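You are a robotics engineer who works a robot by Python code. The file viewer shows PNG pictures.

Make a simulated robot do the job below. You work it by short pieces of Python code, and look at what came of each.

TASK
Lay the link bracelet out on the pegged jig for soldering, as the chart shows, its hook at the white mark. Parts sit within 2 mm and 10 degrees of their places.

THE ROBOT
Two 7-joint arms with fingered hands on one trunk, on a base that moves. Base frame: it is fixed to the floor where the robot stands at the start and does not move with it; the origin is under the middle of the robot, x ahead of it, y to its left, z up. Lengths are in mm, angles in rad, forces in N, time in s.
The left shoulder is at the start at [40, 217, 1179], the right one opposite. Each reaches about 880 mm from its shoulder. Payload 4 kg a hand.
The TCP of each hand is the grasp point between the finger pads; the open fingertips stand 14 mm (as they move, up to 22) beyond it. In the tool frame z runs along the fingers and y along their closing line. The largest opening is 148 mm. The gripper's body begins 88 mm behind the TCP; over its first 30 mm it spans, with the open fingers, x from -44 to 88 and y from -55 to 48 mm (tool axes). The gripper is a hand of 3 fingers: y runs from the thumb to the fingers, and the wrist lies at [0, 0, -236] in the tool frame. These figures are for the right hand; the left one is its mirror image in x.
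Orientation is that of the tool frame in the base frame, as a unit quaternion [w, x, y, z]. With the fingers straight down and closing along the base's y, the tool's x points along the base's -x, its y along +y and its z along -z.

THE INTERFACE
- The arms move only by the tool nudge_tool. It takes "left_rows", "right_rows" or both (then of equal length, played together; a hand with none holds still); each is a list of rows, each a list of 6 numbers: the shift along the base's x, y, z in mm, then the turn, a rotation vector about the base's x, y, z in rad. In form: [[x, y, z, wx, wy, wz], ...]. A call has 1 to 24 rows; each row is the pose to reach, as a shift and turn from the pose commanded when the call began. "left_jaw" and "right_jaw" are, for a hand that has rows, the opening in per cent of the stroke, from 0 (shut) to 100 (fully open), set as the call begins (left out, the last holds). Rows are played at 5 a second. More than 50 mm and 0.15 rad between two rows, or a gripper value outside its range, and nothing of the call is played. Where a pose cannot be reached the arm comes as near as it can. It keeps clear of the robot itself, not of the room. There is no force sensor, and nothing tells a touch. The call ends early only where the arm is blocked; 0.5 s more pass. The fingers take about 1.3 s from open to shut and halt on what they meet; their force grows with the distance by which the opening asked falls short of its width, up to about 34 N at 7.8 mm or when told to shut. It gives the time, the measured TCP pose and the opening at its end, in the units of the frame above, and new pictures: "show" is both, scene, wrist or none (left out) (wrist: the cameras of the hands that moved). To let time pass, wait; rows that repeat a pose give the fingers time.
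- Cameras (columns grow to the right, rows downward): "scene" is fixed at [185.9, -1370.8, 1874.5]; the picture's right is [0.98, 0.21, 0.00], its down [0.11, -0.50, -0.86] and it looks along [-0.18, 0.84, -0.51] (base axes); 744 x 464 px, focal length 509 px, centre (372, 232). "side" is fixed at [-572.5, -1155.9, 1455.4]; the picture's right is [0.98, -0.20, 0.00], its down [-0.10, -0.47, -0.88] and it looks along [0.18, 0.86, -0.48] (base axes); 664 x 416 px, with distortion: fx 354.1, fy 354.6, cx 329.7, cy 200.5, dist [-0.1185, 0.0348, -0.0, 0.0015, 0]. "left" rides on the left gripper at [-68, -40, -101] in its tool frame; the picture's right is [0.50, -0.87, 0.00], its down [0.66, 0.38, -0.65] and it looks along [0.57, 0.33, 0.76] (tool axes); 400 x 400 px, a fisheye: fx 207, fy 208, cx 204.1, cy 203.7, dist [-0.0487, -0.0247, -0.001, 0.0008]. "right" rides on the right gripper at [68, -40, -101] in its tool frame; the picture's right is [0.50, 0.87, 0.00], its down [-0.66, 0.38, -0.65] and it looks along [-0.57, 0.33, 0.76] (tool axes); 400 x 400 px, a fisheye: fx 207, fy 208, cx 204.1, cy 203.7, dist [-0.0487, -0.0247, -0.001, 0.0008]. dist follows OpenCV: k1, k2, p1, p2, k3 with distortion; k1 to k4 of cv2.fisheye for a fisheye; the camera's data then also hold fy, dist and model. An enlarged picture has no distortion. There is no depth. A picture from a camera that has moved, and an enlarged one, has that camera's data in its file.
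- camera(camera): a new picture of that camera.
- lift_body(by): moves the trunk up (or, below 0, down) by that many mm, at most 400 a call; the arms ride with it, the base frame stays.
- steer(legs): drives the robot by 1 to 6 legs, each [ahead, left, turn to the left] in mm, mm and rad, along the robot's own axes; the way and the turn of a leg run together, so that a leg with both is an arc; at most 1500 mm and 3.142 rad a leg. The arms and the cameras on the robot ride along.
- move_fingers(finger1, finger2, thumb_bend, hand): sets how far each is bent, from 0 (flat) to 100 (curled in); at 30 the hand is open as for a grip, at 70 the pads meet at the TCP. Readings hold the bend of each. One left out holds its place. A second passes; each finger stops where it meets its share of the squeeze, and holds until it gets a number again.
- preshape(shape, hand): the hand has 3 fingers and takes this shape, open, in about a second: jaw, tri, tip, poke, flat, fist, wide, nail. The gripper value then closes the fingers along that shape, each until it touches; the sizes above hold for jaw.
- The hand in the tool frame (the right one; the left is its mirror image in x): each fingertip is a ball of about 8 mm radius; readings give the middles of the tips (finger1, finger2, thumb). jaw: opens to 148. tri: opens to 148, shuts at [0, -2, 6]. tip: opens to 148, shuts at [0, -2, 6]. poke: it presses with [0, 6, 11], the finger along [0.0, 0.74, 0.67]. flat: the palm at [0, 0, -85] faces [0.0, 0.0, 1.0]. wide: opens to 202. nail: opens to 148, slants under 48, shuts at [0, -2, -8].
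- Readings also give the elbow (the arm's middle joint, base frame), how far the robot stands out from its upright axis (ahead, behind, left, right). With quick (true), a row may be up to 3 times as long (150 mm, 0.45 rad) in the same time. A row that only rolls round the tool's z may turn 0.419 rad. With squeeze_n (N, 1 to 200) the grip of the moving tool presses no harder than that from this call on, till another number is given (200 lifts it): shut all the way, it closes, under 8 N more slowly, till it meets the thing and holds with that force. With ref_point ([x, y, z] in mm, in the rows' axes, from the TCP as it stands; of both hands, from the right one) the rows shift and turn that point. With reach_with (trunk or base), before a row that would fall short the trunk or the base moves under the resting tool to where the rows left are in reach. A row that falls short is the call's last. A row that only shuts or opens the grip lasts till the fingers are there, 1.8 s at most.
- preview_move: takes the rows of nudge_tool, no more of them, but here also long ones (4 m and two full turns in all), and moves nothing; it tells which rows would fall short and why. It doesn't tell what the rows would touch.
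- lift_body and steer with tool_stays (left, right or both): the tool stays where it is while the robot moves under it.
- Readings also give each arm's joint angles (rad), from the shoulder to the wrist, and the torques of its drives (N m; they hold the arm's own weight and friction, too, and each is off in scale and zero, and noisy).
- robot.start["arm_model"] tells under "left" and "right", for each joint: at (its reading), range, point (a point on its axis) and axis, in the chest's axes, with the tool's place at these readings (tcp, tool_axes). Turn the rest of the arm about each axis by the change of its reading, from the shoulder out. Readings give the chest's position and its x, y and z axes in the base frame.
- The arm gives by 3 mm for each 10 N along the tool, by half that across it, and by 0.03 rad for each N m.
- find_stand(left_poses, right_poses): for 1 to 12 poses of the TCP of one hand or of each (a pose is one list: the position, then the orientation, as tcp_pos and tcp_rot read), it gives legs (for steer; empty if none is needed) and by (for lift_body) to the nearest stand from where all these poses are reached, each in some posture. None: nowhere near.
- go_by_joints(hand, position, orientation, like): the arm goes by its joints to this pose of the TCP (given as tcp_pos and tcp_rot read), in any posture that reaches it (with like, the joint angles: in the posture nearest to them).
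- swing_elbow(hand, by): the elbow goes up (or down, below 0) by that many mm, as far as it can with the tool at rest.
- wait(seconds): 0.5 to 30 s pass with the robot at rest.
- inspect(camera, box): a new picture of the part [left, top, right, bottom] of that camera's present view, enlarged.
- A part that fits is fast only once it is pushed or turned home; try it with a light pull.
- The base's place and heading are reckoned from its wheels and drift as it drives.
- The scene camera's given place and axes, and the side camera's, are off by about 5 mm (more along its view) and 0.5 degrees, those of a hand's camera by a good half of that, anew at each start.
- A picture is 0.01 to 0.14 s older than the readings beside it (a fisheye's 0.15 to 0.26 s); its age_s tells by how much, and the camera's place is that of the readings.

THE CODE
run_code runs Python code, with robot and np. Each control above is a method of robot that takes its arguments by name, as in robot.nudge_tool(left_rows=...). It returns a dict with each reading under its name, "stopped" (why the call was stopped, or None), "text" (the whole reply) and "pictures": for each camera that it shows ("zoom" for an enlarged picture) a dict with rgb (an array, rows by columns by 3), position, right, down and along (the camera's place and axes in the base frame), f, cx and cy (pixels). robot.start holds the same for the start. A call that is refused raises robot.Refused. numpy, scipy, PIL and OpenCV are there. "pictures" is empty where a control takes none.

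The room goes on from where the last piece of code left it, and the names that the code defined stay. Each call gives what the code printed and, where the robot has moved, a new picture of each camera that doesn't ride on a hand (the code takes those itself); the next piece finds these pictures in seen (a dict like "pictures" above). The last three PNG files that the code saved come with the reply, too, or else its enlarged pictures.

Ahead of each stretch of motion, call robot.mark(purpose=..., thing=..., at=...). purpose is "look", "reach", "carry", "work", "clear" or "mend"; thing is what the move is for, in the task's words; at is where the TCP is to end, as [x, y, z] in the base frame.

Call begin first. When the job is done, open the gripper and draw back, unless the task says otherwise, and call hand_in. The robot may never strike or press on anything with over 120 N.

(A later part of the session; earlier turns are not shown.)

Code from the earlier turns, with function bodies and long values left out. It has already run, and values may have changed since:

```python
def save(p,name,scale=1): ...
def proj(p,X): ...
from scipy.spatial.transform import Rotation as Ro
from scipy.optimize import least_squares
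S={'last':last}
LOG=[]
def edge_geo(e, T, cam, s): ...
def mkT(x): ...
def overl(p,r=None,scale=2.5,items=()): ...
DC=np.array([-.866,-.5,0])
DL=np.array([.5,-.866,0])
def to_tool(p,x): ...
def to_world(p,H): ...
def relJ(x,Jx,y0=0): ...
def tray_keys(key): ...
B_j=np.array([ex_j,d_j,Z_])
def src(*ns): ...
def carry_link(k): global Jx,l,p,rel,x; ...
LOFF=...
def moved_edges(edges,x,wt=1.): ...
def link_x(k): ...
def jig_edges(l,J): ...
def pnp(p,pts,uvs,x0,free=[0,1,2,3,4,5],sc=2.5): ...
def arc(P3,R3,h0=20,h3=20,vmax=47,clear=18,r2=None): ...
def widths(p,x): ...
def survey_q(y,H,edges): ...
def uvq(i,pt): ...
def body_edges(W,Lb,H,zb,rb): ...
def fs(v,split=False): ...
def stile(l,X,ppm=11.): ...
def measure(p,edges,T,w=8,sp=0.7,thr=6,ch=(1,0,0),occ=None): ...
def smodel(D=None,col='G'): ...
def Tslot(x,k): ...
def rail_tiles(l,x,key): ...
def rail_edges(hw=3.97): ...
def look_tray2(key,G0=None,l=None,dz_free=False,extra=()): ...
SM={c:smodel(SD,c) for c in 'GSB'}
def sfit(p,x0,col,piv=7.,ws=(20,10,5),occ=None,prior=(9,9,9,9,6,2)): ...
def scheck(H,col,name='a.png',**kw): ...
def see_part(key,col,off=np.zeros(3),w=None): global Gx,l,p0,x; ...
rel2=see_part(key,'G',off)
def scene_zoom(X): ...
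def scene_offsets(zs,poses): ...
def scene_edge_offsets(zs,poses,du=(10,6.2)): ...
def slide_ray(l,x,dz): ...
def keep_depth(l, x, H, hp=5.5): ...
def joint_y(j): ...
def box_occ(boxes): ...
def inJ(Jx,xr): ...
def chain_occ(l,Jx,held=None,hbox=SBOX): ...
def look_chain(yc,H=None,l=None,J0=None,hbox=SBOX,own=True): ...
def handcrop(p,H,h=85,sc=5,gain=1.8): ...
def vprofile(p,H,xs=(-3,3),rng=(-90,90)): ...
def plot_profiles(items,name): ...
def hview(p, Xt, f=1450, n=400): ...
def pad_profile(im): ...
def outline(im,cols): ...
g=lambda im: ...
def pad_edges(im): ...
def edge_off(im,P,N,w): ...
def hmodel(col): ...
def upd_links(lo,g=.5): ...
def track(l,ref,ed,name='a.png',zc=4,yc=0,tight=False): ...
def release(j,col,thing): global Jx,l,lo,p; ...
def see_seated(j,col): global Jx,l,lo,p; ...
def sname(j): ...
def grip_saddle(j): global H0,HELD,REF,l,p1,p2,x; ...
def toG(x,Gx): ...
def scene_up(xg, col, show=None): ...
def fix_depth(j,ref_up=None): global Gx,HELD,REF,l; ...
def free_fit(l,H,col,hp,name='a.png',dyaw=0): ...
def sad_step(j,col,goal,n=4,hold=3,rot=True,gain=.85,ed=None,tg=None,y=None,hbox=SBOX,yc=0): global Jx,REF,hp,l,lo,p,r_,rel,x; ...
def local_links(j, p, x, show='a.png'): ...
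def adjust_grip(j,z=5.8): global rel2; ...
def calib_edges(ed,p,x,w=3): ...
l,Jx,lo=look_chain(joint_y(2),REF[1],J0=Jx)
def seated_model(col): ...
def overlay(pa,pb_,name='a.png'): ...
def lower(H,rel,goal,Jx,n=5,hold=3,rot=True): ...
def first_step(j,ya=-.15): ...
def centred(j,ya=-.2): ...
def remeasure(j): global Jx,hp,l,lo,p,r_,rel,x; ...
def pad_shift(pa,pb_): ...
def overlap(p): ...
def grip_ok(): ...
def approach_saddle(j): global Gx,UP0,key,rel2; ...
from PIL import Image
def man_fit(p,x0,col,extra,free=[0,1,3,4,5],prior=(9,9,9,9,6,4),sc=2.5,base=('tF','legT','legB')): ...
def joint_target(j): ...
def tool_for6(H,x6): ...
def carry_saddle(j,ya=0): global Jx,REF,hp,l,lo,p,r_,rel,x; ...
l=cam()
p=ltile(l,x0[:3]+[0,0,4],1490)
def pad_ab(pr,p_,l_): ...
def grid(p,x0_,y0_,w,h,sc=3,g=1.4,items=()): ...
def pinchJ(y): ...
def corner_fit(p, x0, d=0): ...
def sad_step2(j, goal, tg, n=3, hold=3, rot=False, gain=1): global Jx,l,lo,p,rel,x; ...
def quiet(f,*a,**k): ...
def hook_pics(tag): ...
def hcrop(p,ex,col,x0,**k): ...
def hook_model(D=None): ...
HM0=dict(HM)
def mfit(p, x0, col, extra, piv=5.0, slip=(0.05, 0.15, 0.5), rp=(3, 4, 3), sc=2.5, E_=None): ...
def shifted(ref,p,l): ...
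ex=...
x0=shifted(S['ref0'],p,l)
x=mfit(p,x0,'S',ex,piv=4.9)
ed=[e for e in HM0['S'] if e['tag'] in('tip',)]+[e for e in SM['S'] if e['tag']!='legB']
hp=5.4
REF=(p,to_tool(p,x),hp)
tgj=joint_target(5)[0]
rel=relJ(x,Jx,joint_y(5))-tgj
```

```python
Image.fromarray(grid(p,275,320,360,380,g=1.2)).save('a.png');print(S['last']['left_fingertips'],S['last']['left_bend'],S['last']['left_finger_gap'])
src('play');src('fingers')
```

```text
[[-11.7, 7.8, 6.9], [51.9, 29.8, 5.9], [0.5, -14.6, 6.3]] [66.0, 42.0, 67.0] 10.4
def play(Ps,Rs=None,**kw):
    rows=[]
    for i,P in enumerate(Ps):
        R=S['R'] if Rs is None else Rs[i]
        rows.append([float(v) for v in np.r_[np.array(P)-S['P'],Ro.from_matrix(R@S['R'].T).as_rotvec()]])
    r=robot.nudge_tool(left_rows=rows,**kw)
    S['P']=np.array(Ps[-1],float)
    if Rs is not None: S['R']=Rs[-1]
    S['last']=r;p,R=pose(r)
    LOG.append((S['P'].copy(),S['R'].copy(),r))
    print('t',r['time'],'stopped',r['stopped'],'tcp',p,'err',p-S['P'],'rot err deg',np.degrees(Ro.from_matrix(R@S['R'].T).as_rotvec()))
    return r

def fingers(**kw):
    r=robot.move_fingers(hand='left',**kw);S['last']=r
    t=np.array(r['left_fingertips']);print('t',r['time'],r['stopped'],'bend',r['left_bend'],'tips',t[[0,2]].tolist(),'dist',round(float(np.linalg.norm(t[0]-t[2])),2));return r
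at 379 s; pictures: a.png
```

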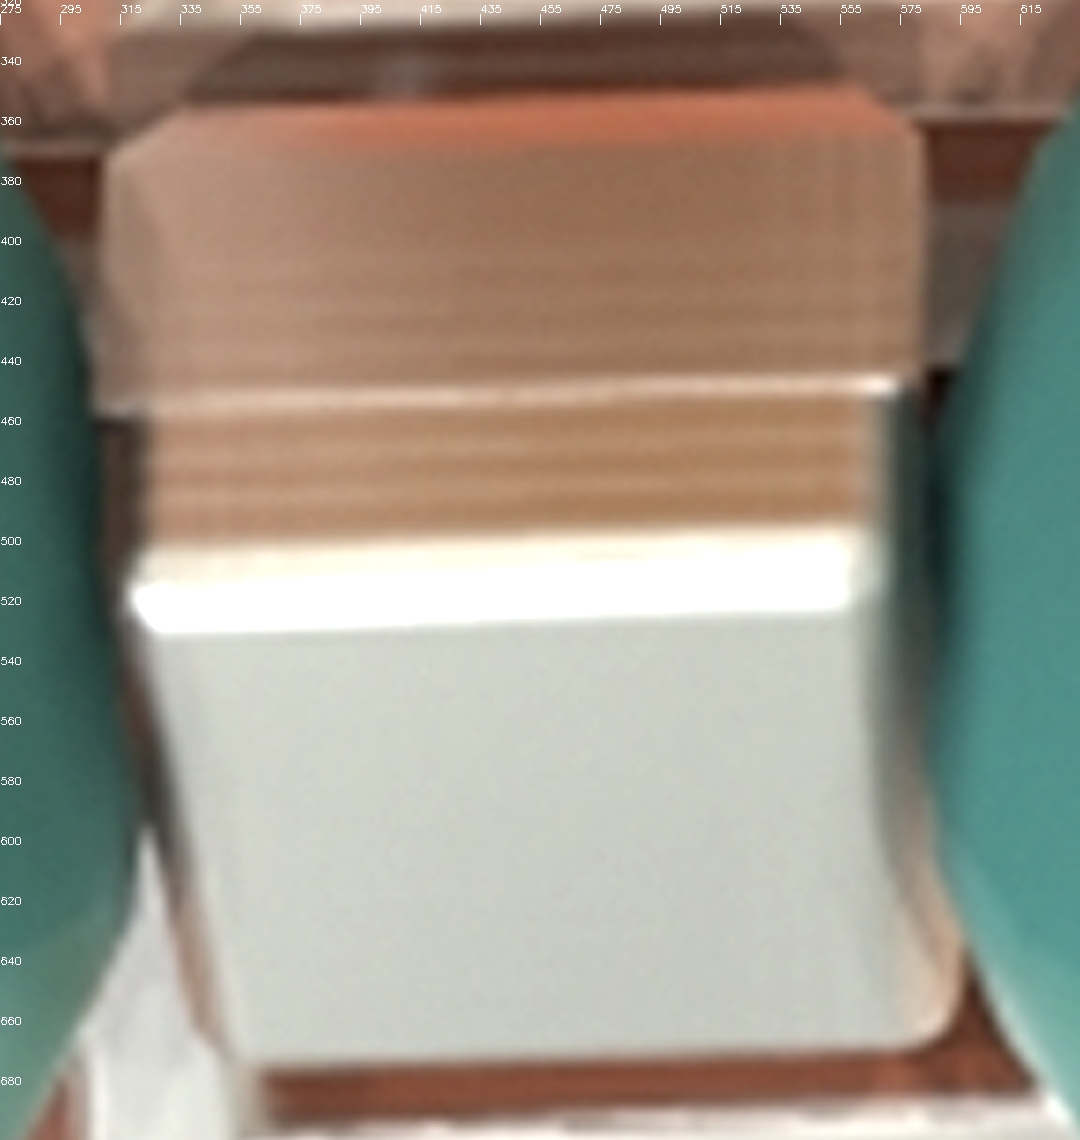

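```python
ex=[('legVL',(310,378)),('legVL',(308,410)),('legVL',(306,450)),('legVR',(583,372)),('legVR',(583.5,400)),('legVR',(582,440)),('tL',(325,605)),('tL',(331,630)),('tL',(337,652)),('tR',(596.5,640)),('legT',(340,454.5)),('legT',(450,451)),('legT',(560,447.5)),('tip',(350,355)),('tip',(550,349.5)),('tF',(380,675.5)),('tF',(560,669.5))]
x0=shifted(REF,p,l);print(relJ(x0,Jx,joint_y(5)));xn=mfit(p,x0,'S',ex,piv=5.4,rp=(10,20,10),slip=(0,.2,.6));print(relJ(xn,Jx,joint_y(5)),joint_target(5))
save({'rgb':overl(p,items=[(ed,mkT(xn),(255,0,255))])},'a.png')
print([(round(r['time'],1),r['left_finger_gap'],r['left_bend'],np.array(r['left_fingertips'])[[0,2]].tolist()) for _,_,r in LOG[-22:]])
```

```text
[-1.38 -0.38  7.72  0.04  0.03  2.8 ]
change [ 0.05  0.45  0.06  3.74  9.22 -6.35] res [ 0.1  0.   0.1 -0.2  0.2 -0.2  0.4  0.3 -0.  -2.5  0.  -0.1 -0.2  0.9  0.1 -0.3  0.1]
[-0.79  0.97  7.86  3.32  9.41 -3.53] (array([-0.23,  0.21,  0.  ,  0.08,  0.  ,  2.6 ]), np.float64(0.49603495237380313), np.float64(0.6096688976092939))
[(328.2, 17.9, [64.0, 42.0, 65.0], [[-16.7, 10.4, 6.1], [-0.1, -18.9, 6.1]]), (329.9, 17.9, [64.0, 42.0, 65.0], [[-16.7, 10.4, 6.1], [-0.1, -18.9, 6.1]]), (331.0, 17.9, [64.0, 42.0, 65.0], [[-16.7, 10.4, 6.1], [-0.1, -18.9, 6.1]]), (334.6, 8.8, [67.0, 42.0, 67.0], [[-11.2, 5.1, 6.1], [0.0, -15.3, 6.3]]), (340.0, 8.7, [67.0, 42.0, 67.0], [[-11.2, 5.1, 6.1], [0.0, -15.3, 6.3]]), (341.9, 8.7, [67.0, 42.0, 67.0], [[-11.2, 5.1, 6.1], [0.0, -15.3, 6.3]]), (343.7, 10.1, [67.0, 42.0, 67.0], [[-11.2, 5.1, 6.1], [0.2, -16.2, 7.1]]), (348.5, 9.0, [67.0, 42.0, 67.0], [[-12.3, 7.7, 6.5], [0.4, -13.9, 5.7]]), (350.1, 9.2, [67.0, 42.0, 66.0], [[-10.2, 7.0, 6.2], [0.4, -15.6, 6.6]]), (351.3, 9.2, [67.0, 42.0, 66.0], [[-10.2, 7.0, 6.2], [0.4, -15.6, 6.6]]), (352.8, 9.2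, [67.0, 42.0, 66.0], [[-10.2, 7.0, 6.2], [0.4, -15.6, 6.6]]), (354.1, 9.2, [67.0, 42.0, 66.0], [[-10.2, 7.0, 6.2], [0.4, -15.6, 6.6]]), (355.4, 9.2, [67.0, 42.0, 66.0], [[-10.2, 7.0, 6.2], [0.4, -15.6, 6.6]]), (356.7, 9.2, [67.0, 42.0, 66.0], [[-10.2, 7.0, 6.2], [0.4, -15.6, 6.6]]), (358.0, 9.2, [67.0, 42.0, 66.0], [[-10.2, 7.0, 6.2], [0.4, -15.6, 6.6]]), (359.3, 9.2, [67.0, 42.0, 66.0], [[-10.2, 7.0, 6.2], [0.4, -15.6, 6.6]]), (360.6, 9.2, [67.0, 42.0, 66.0], [[-10.2, 7.0, 6.2], [0.4, -15.6, 6.6]]), (366.1, 17.5, [64.0, 42.0, 64.0], [[-17.5, 10.3, 6.0], [0.3, -19.9, 6.7]]), (367.8, 17.5, [64.0, 42.0, 64.0], [[-17.5, 10.3, 6.0], [0.3, -19.9, 6.7]]), (372.0, 9.3, [67.0, 42.0, 68.0], [[-12.6, 7.0, 5.2], [0.2, -13.8, 7.8]]), (376.1, 8.8, [67.0, 42.0, 67.0], [[-11.4, 5.7, 5.8], [-1.0, -14.3, 6.5]]), (378.5, 10.4, [66.0, 42.0, 67.0], [[-11.7, 7.8, 6.9], [0.5, -14.6, 6.3]])]
at 379 s; pictures: a.png
```

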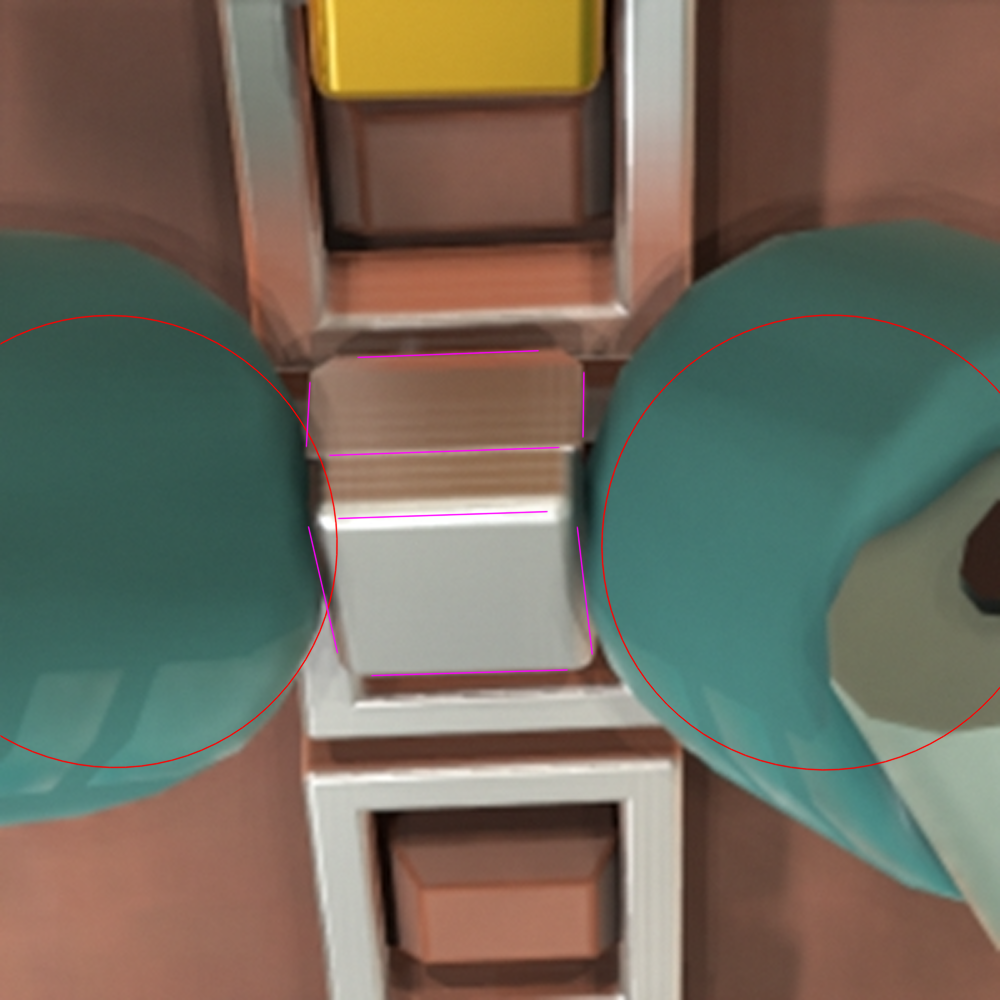

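```python
robot.mark(purpose='mend',thing=sname(5)+' pitched in the pinch',at=[float(v) for v in l['tcp']])
x=slide_ray(l,xn,-.15);hp=5.5;REF=(p,to_tool(p,x),hp);S['roll']=-1.5;tgj=joint_target(5)[0];rel=relJ(x,Jx,joint_y(5))-tgj;print(rel)
sad_step2(5,[0,-.2,8.2],tgj,n=6,hold=2,rot=True,gain=.9);local_links(5,p,x,None);print(S['last']['left_finger_gap'])
```

```text
[-0.56  0.62  7.71  3.25  9.41 -2.03]
t 380.7 stopped None tcp [540.2 552.4 851.6] err [-2.02 -1.4   2.67] rot err deg [ 0.16  0.47 -0.04]
L3 [0.38 0.21 0.05] n65  L4 [0.01 0.03 2.72] n62  L5 [-0.32  0.07  1.12] n33  L7 [-0.31  0.25  0.01] n48  L8 [ 0.29  0.3  -1.57] n117
chain [514.77 670.4  828.18  11.88   0.03   0.09] 583 0.27
REL [-0.26 -0.4   8.14 -0.03  0.17  0.27] arm err [-0.21 -0.28 -0.06] pads [[20.5, -8.9], [4.5, -11.0]] overlap 0.9263004815070643 pinch [-0.17  1.02 13.26]
link y {5: {'oF': -0.88, 'iF': 0.11}, 6: {}} table 0.01 0.4
8.7
at 381 s; pictures: scene, side, a.png
```

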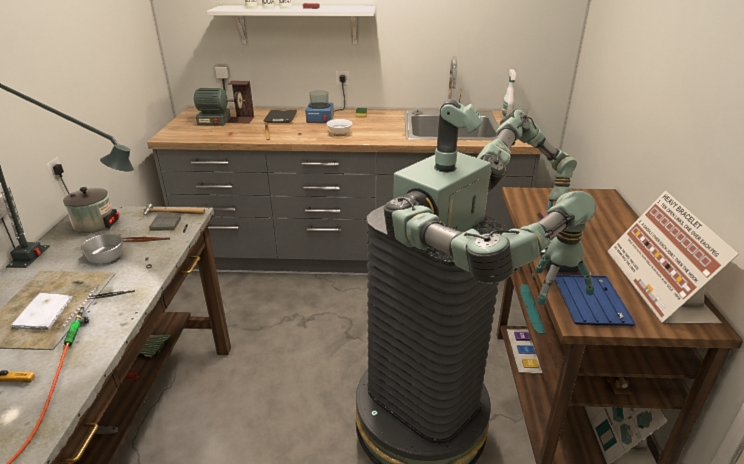

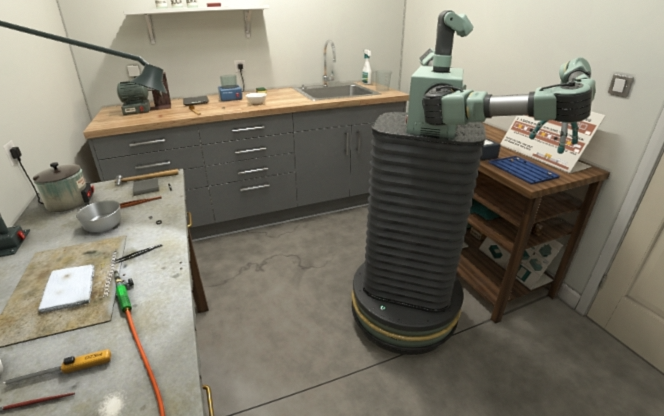

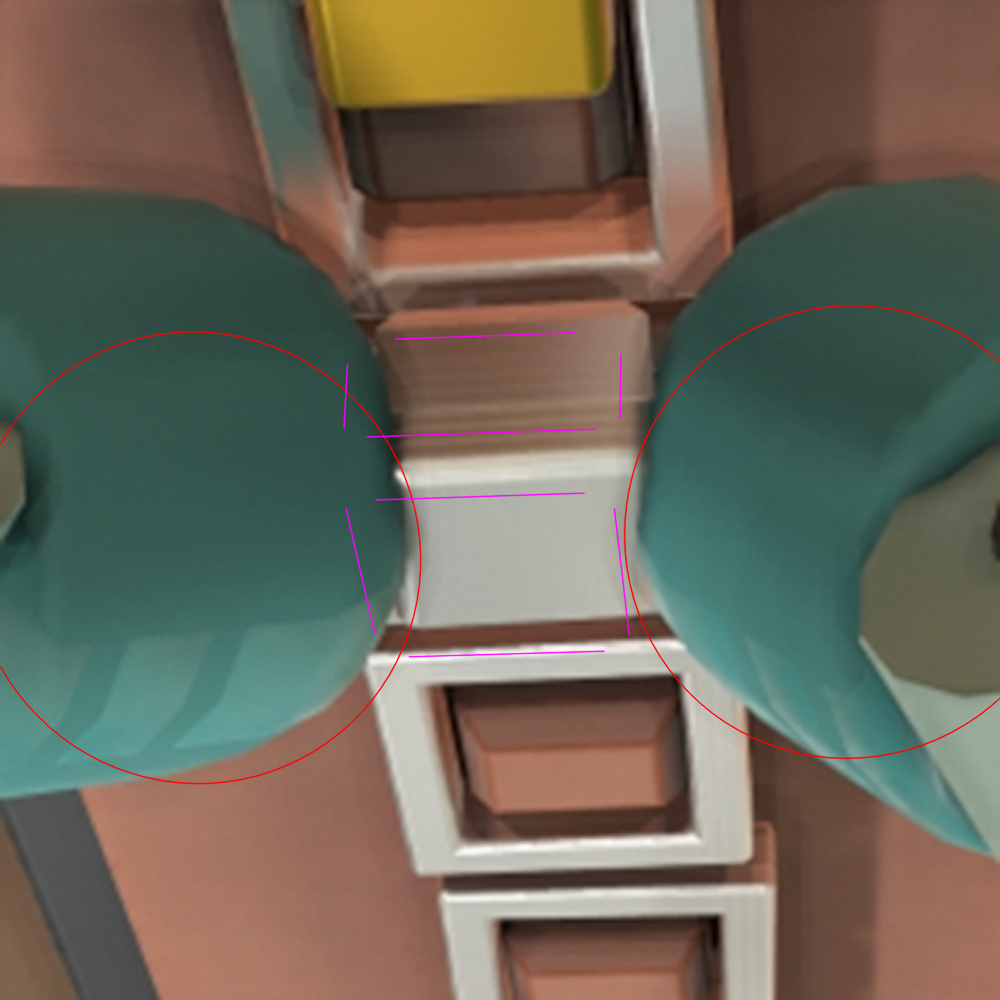

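```python
Image.fromarray(grid(p,340,275,360,380,g=1.2)).save('a.png');print(S['last']['left_fingertips'],S['last']['left_bend'],S['last']['left_finger_gap'])
x0=shifted(REF,p,l);print(relJ(x0,Jx,joint_y(5)))
save({'rgb':overl(p,items=[(ed,mkT(x0),(255,0,255))])},'b.png')
```

```text
[[-10.1, 6.8, 6.0], [51.9, 29.8, 5.9], [0.7, -13.9, 6.6]] [67.0, 42.0, 68.0] 8.7
[ 0.72  0.67  7.73  0.05  0.17 -1.23]
at 381 s; pictures: a.png, b.png
```

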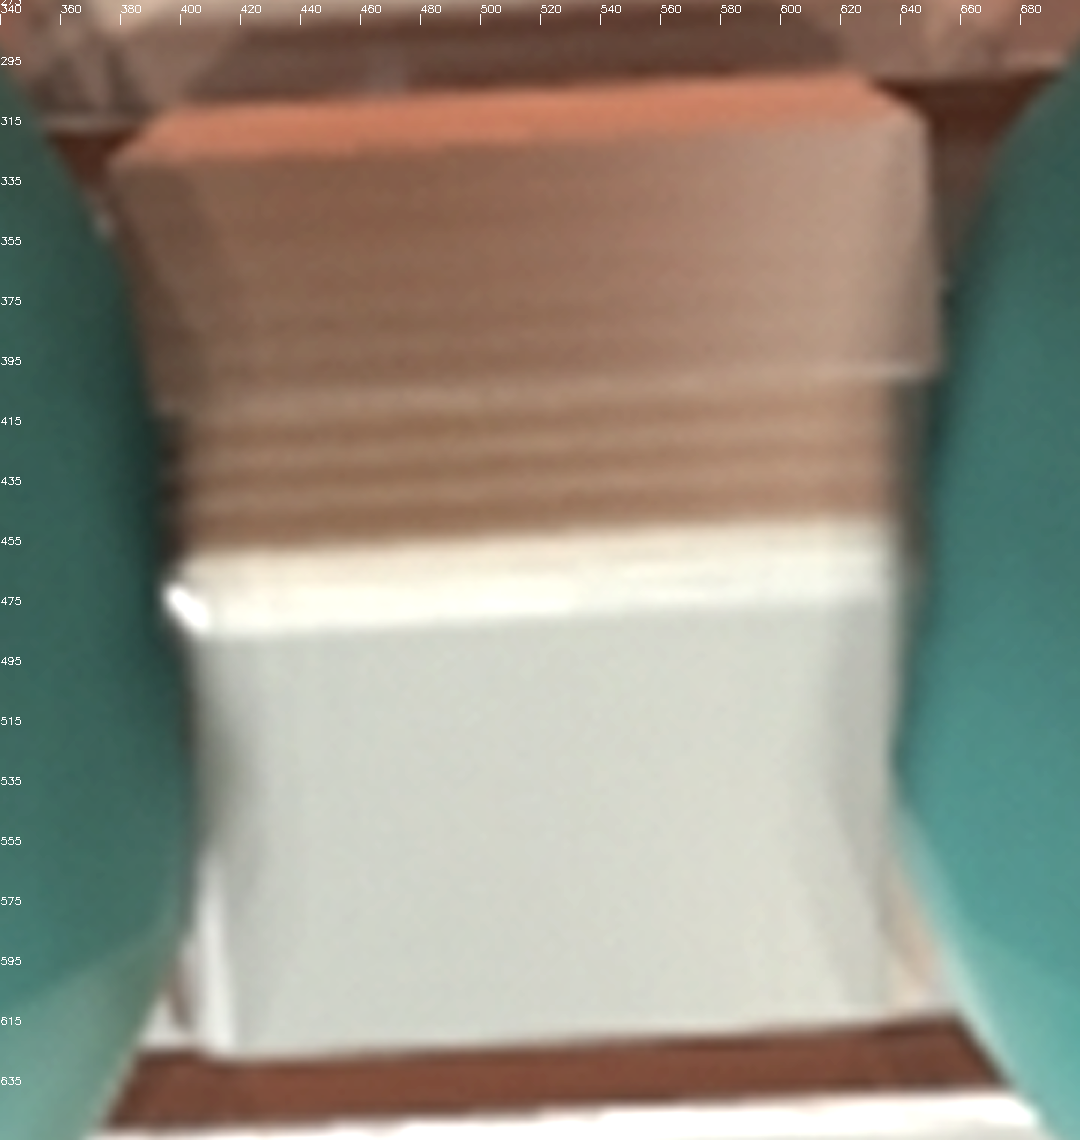

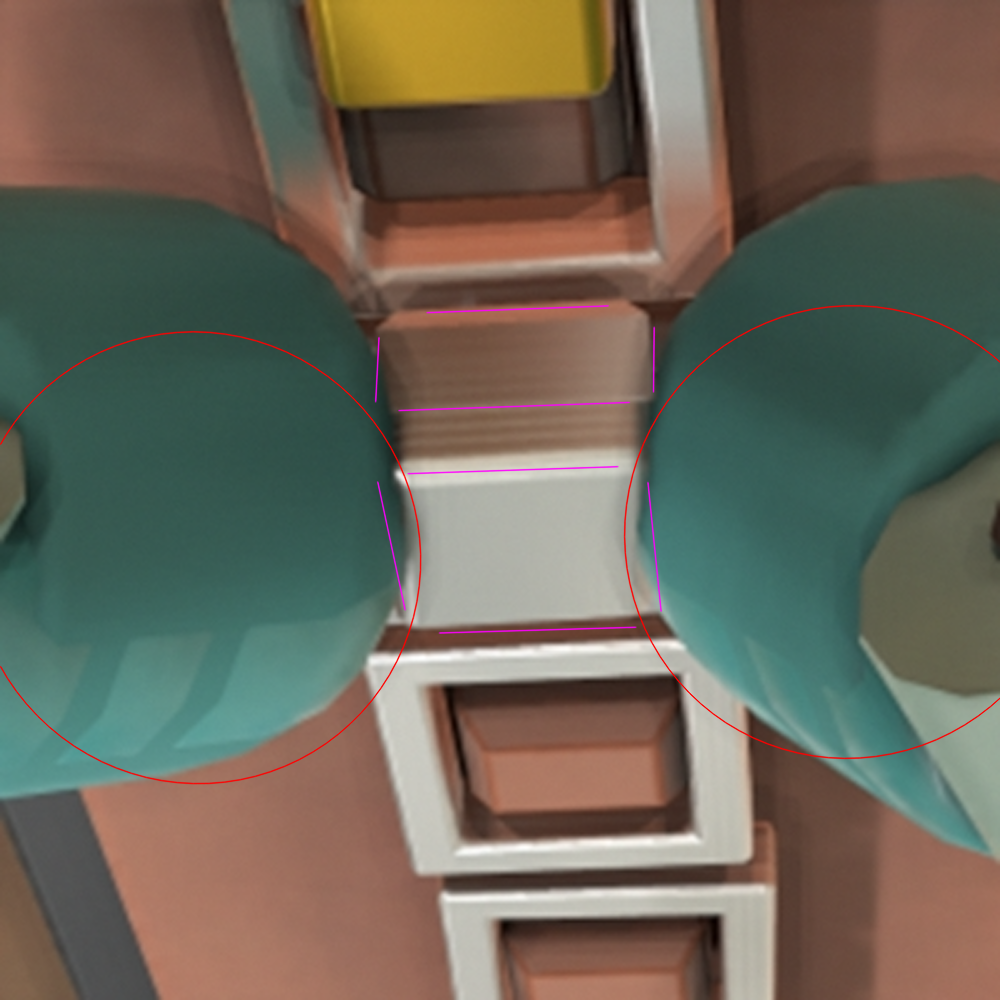

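```python
ex=[('legVL',(376.5,332)),('legVL',(377.5,345)),('legVR',(648.5,320)),('legVR',(650.5,350)),('legVR',(653.5,390)),('tL',(395,605)),('tL',(397,612)),('legT',(430,408.5)),('legT',(540,403)),('legT',(630,398)),('tip',(420,310)),('tip',(600,300.5)),('tF',(440,627)),('tF',(600,618.5))]
x=mfit(p,x0,'S',ex,piv=5.5,rp=(6,6,6),slip=(0,.2,.4));print(relJ(x,Jx,joint_y(5)))
save({'rgb':overl(p,items=[(ed,mkT(x),(255,0,255))])},'b.png')
REF=(p,to_tool(p,x),hp);rel=relJ(x,Jx,joint_y(5))-tgj;print(rel)
sad_step2(5,[0,-.7,8.2],tgj,n=3,hold=3,rot=False,gain=.8);local_links(5,p,x,None);print(S['last']['left_finger_gap'])
```

```text
change [-0.19 -0.3  -0.42 -3.08  1.43  3.31] res [ 0.9  1.2 -0.5 -0.4 -0.1  0.3 -0.1 -0.1 -0.1  0.1 -0.   0.1 -0.1  0.1]
[ 0.23  0.52  7.31 -3.    1.66  2.09]
[ 0.46  0.31  7.31 -3.08  1.66  3.59]
t 382.0 stopped None tcp [539.9 552.8 851. ] err [-2.13 -0.13  1.19] rot err deg [ 0.16  0.47 -0.04]
L3 [ 0.33  0.44 -0.41] n64  L4 [0.17 0.19 2.57] n63  L5 [ 0.06 -0.01  0.71] n76  L7 [-0.3   0.38 -0.11] n48  L8 [ 0.3   0.31 -1.55] n115
chain [515.82 669.58 828.29  11.8    0.03   0.13] 596 0.25
REL [ 0.42 -0.03  8.36 -3.06  1.68  3.52] arm err [0.33 0.47 0.16] pads [[1.9, -0.6], [-1.0, -1.2]] overlap 0.9237881223007887 pinch [-0.21  0.67 14.31]
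link y {5: {'oF': -0.11, 'iF': 0.15}, 6: {}} table 0.01 0.4
8.7
at 382 s; pictures: scene, side, b.png, a.png
```

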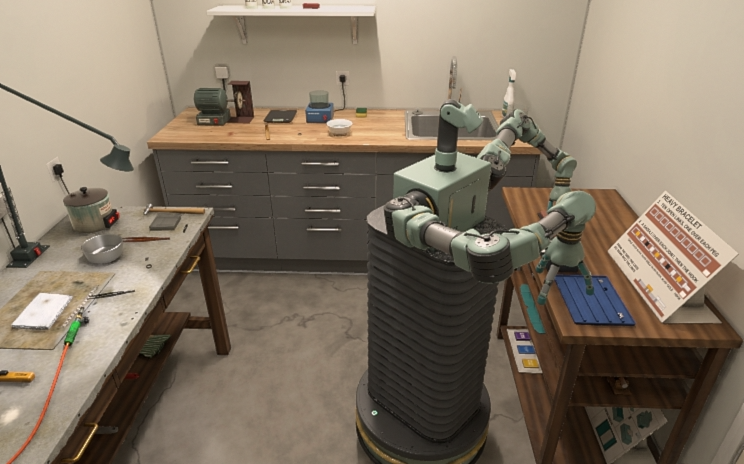

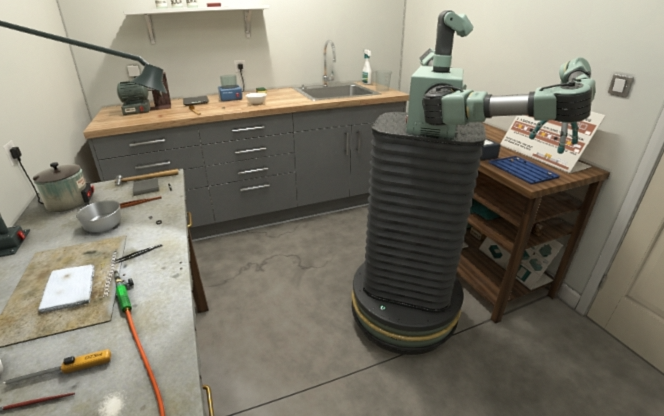

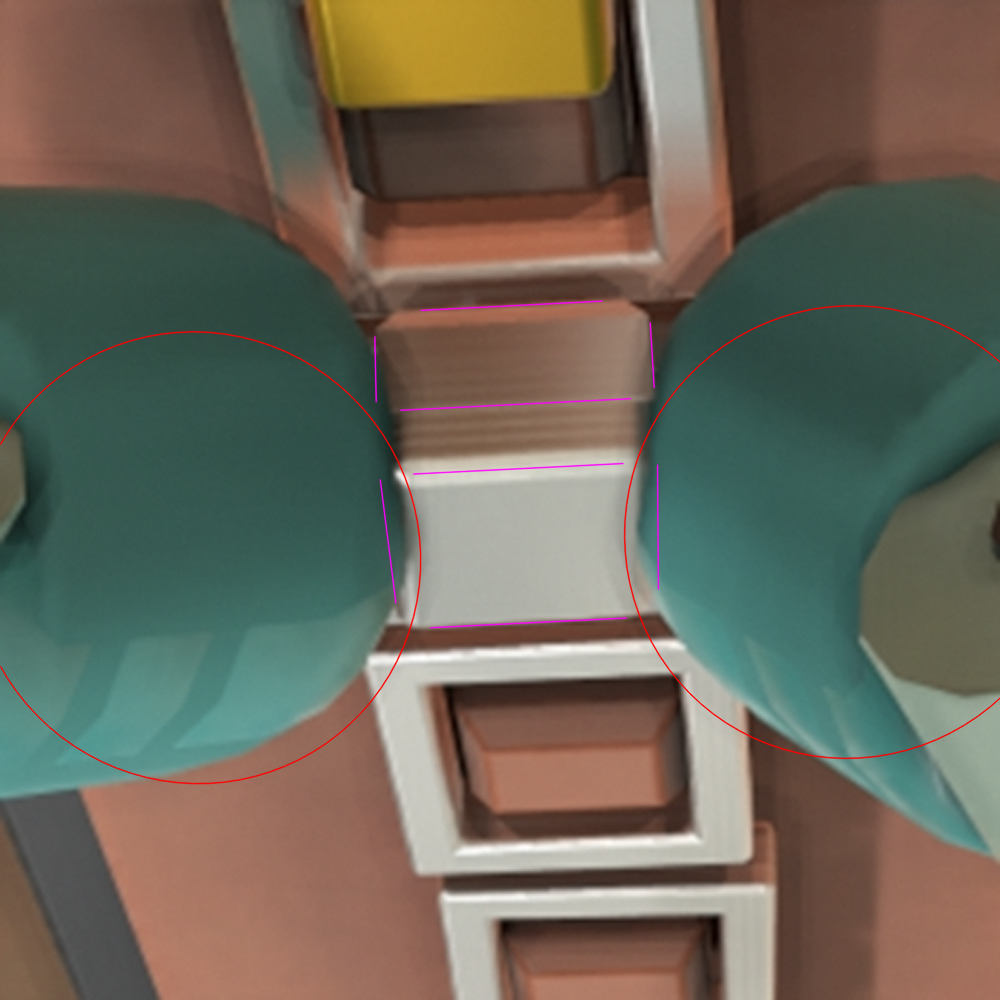

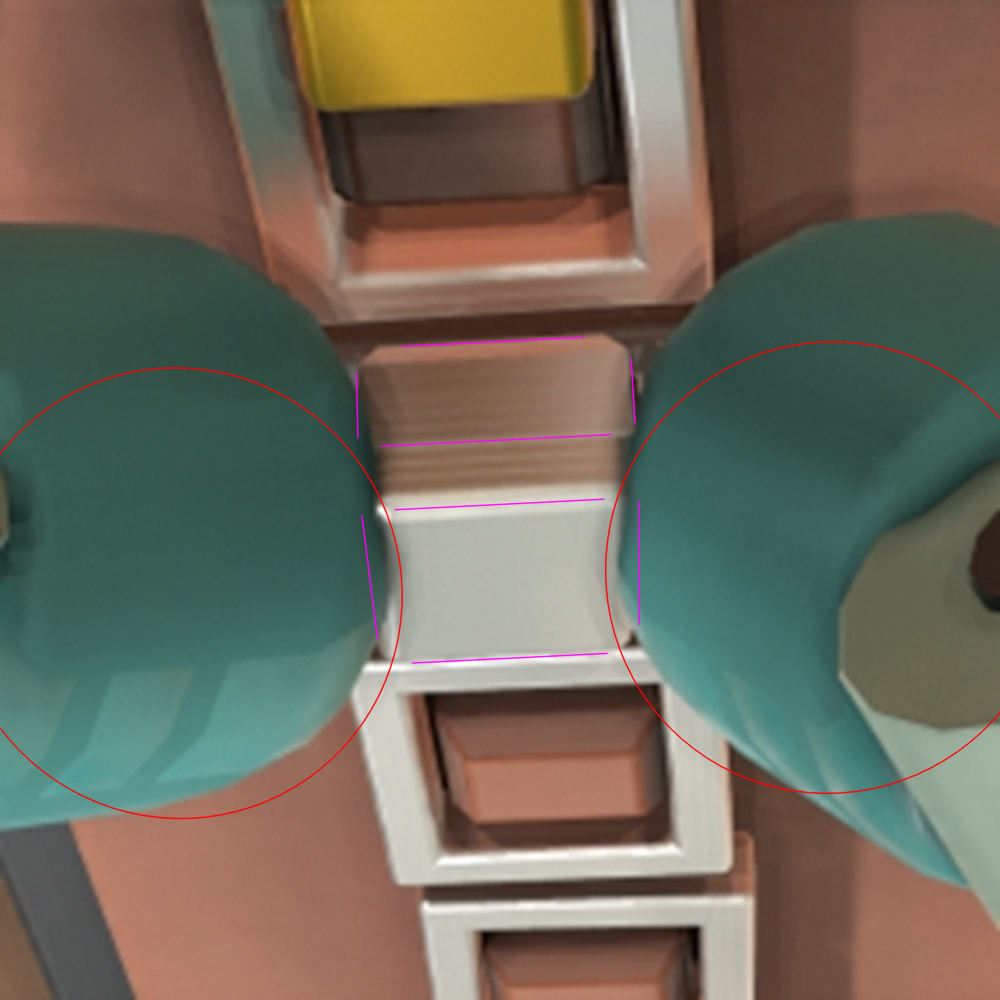

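```python
tgj=np.array([-.15,.21,0,.2,0,1.]);rel=relJ(x,Jx,joint_y(5))-tgj
sad_step2(5,[0,-.65,7.9],tgj,n=3,hold=3,rot=True,gain=.9);local_links(5,p,x,None);print(S['last']['left_finger_gap'])
```

```text
t 383.4 stopped None tcp [539.4 552.6 850.6] err [-2.31 -0.08  1.16] rot err deg [ 0.    0.17 -0.22]
L3 [ 0.28  0.43 -0.4 ] n57  L4 [0.05 0.2  2.96] n62  L5 [ 0.18 -0.15  0.72] n64  L7 [-0.27  0.45 -0.21] n36  L8 [ 0.36  0.36 -1.57] n117
chain [514.25 669.49 828.84  11.93  -0.     0.08] 516 0.17
REL [ 0.81 -0.65  8.33 -0.22 -0.22 -0.09] arm err [ 0.77 -0.06  0.43] pads [[2.6, -0.5], [-1.0, -1.2]] overlap 0.9648413681838712 pinch [ 0.11  0.23 14.25]
link y {5: {'oF': -0.09, 'iF': 0.21}, 6: {'oN': -0.26}} table 0.01 0.4
8.7
at 383 s; pictures: scene, side, a.png
```

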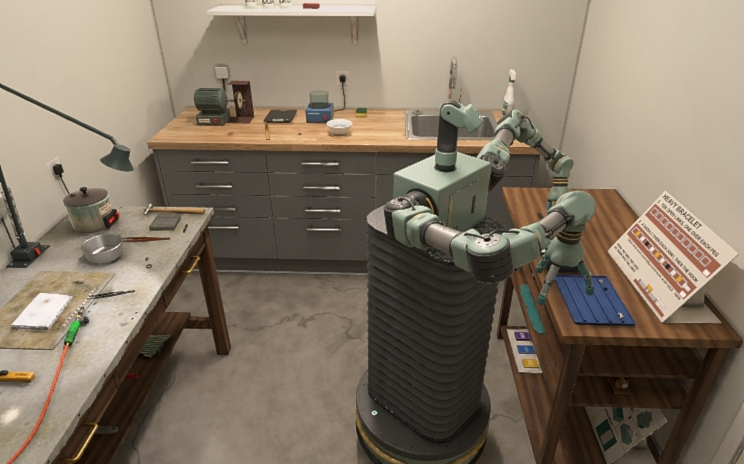

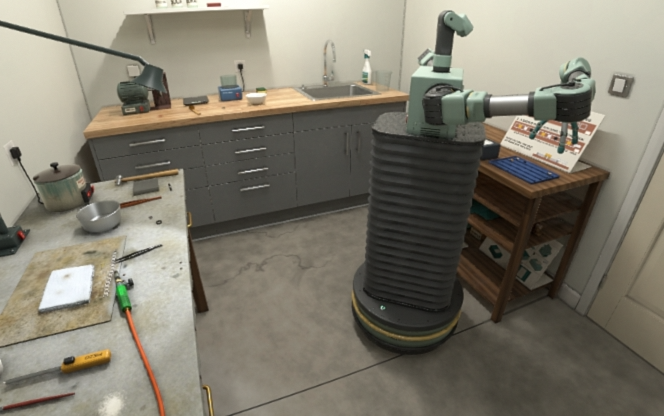

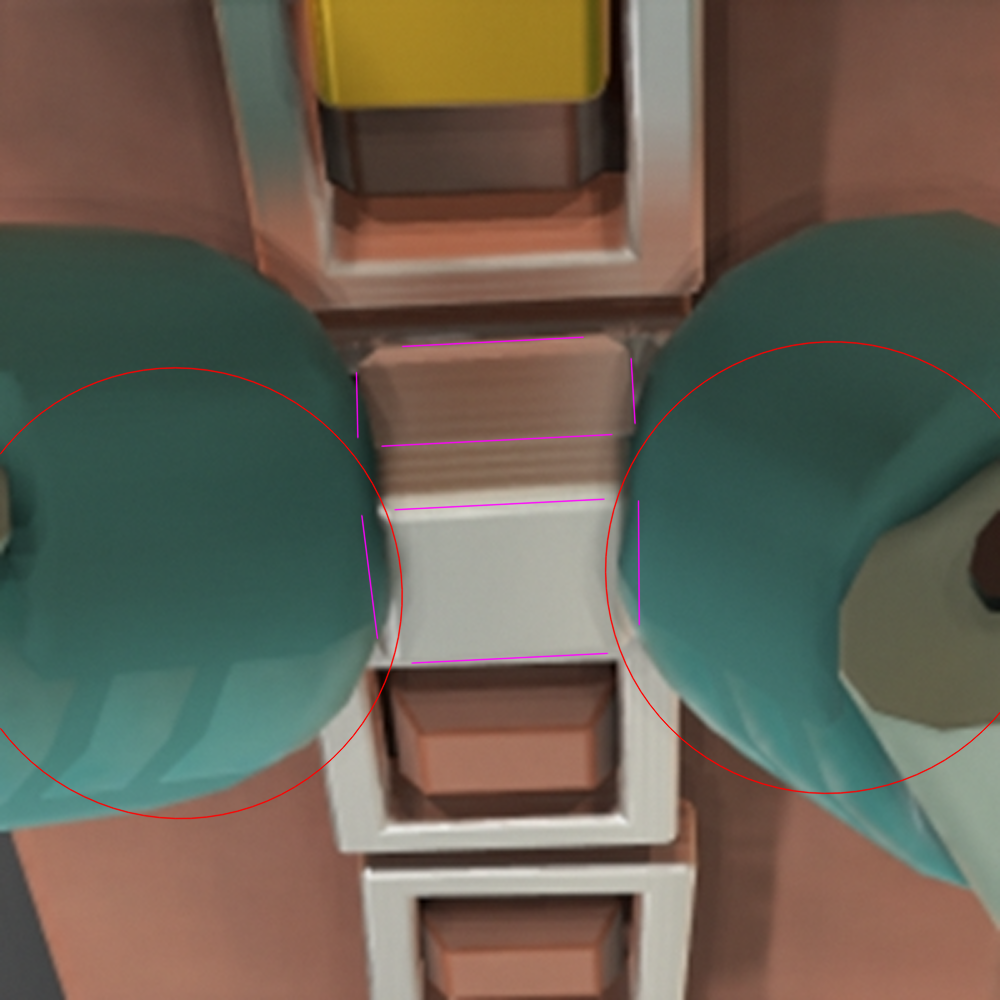

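```python
S['roll']=0;LOFF[5]=(.15,0,.7)
xs=release(5,'S',sname(5));save({'rgb':overl(p)},'b.png')
```

```text
t 384.7 None bend [65.0, 42.0, 66.0] tips [[-14.4, 8.0, 7.2], [0.4, -17.8, 6.5]] dist 29.75
L3 [ 0.27  0.23 -0.37] n57  L4 [ 0.1  -0.08  2.91] n63  L5 [ 0.16 -0.05  0.85] n47  L6 [-0.14  0.46 -0.05] n32  L7 [-0.35  0.3  -0.7 ] n102  L8 [ 0.23  0.29 -2.04] n117
chain [515.   669.7  829.27  11.92  -0.02  -0.  ] 663 0.18
seated [-0.01 -0.18  0.3  -0.19 -0.    0.  ] 44 0.27 {'tL': (-0.1, 11), 'tF': (-0.8, 10), 'tR': (-0.1, 11), 'band': (-0.3, 12)}
at 385 s; pictures: scene, side, a.png, b.png
```

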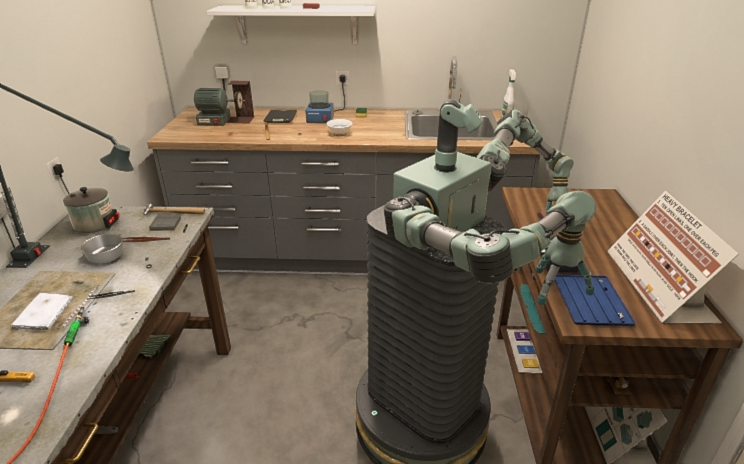

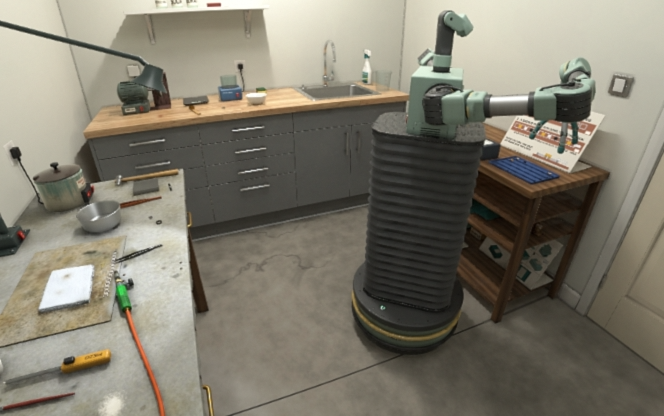

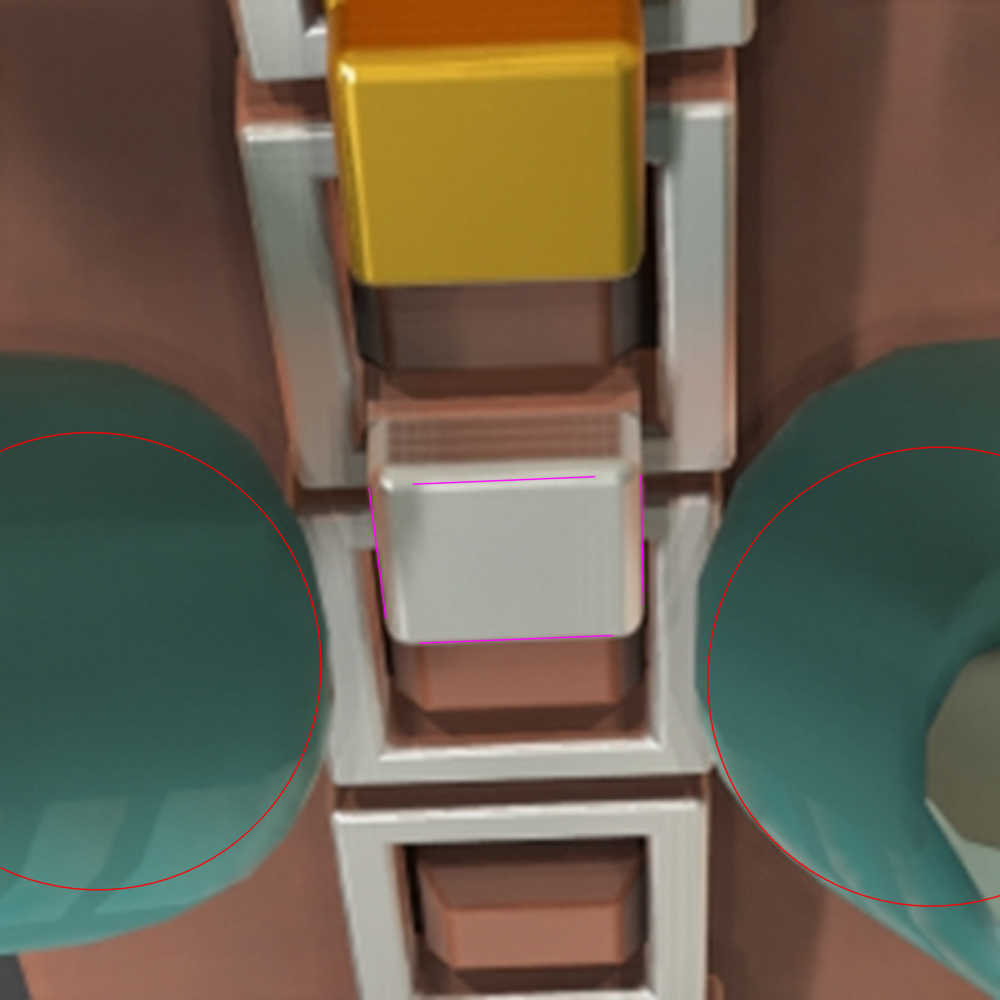

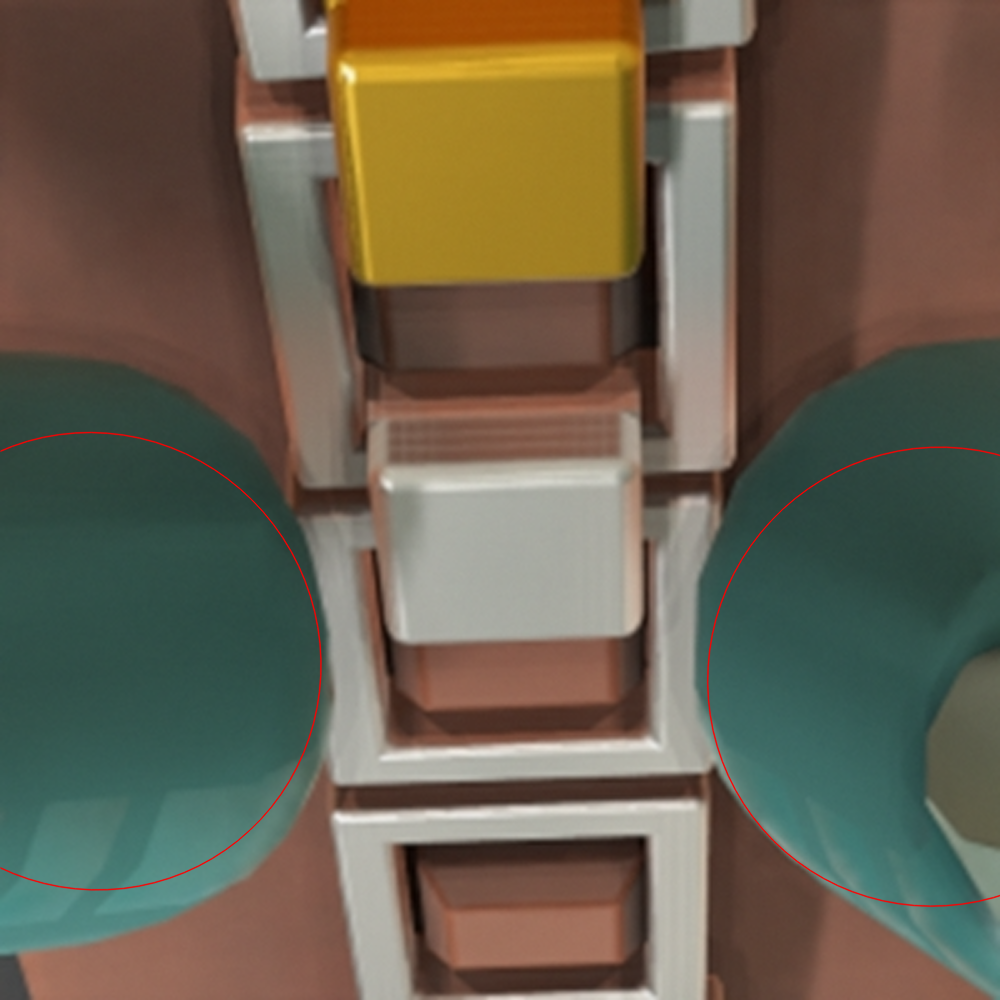

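```python
LOFF[7]=(-.3,.33,0.);LOFF[8]=(.28,.34,-1.7)
approach_saddle(6);print(rel2,grip_ok())
```

```text
arc len 461 rows 14 step 45 up 90 100 part clear 27 top 913
t 388.4 stopped None tcp [666.7 164.  834.5] err [-1.58 -0.9   0.65] rot err deg [ 0.19  0.04 -0.04]
tray [570.29  16.07 810.35  10.41  -0.07  -0.26] dz 0.00 0.37 384
part off [ 0.04 -0.01  0.  ] 0.24724391873706963 65 0.55 pinch rel [ 0.18  0.88 15.35]
t 390.1 stopped None tcp [666.2 162.5 823.9] err [-2.06 -1.77  0.88] rot err deg [ 0.19  0.04 -0.04]
tray [570.    15.89 809.59  10.26  -0.01  -0.29] dz 0.00 0.28 392
part off [ 0.02 -0.    0.  ] 0.2664557247606343 61 0.18 pinch rel [ 0.73 -0.59  5.48]
move err [ 0.67 -0.86  0.97]
((3, 3), np.float64(818.5037084378095), np.float64(817.5354319608148))
(-0.6241729455068623, {'tF': -0.31, 'tN': -0.31})
[ 0.73 -0.59  5.48] True
at 390 s; pictures: scene, side, a.png
```

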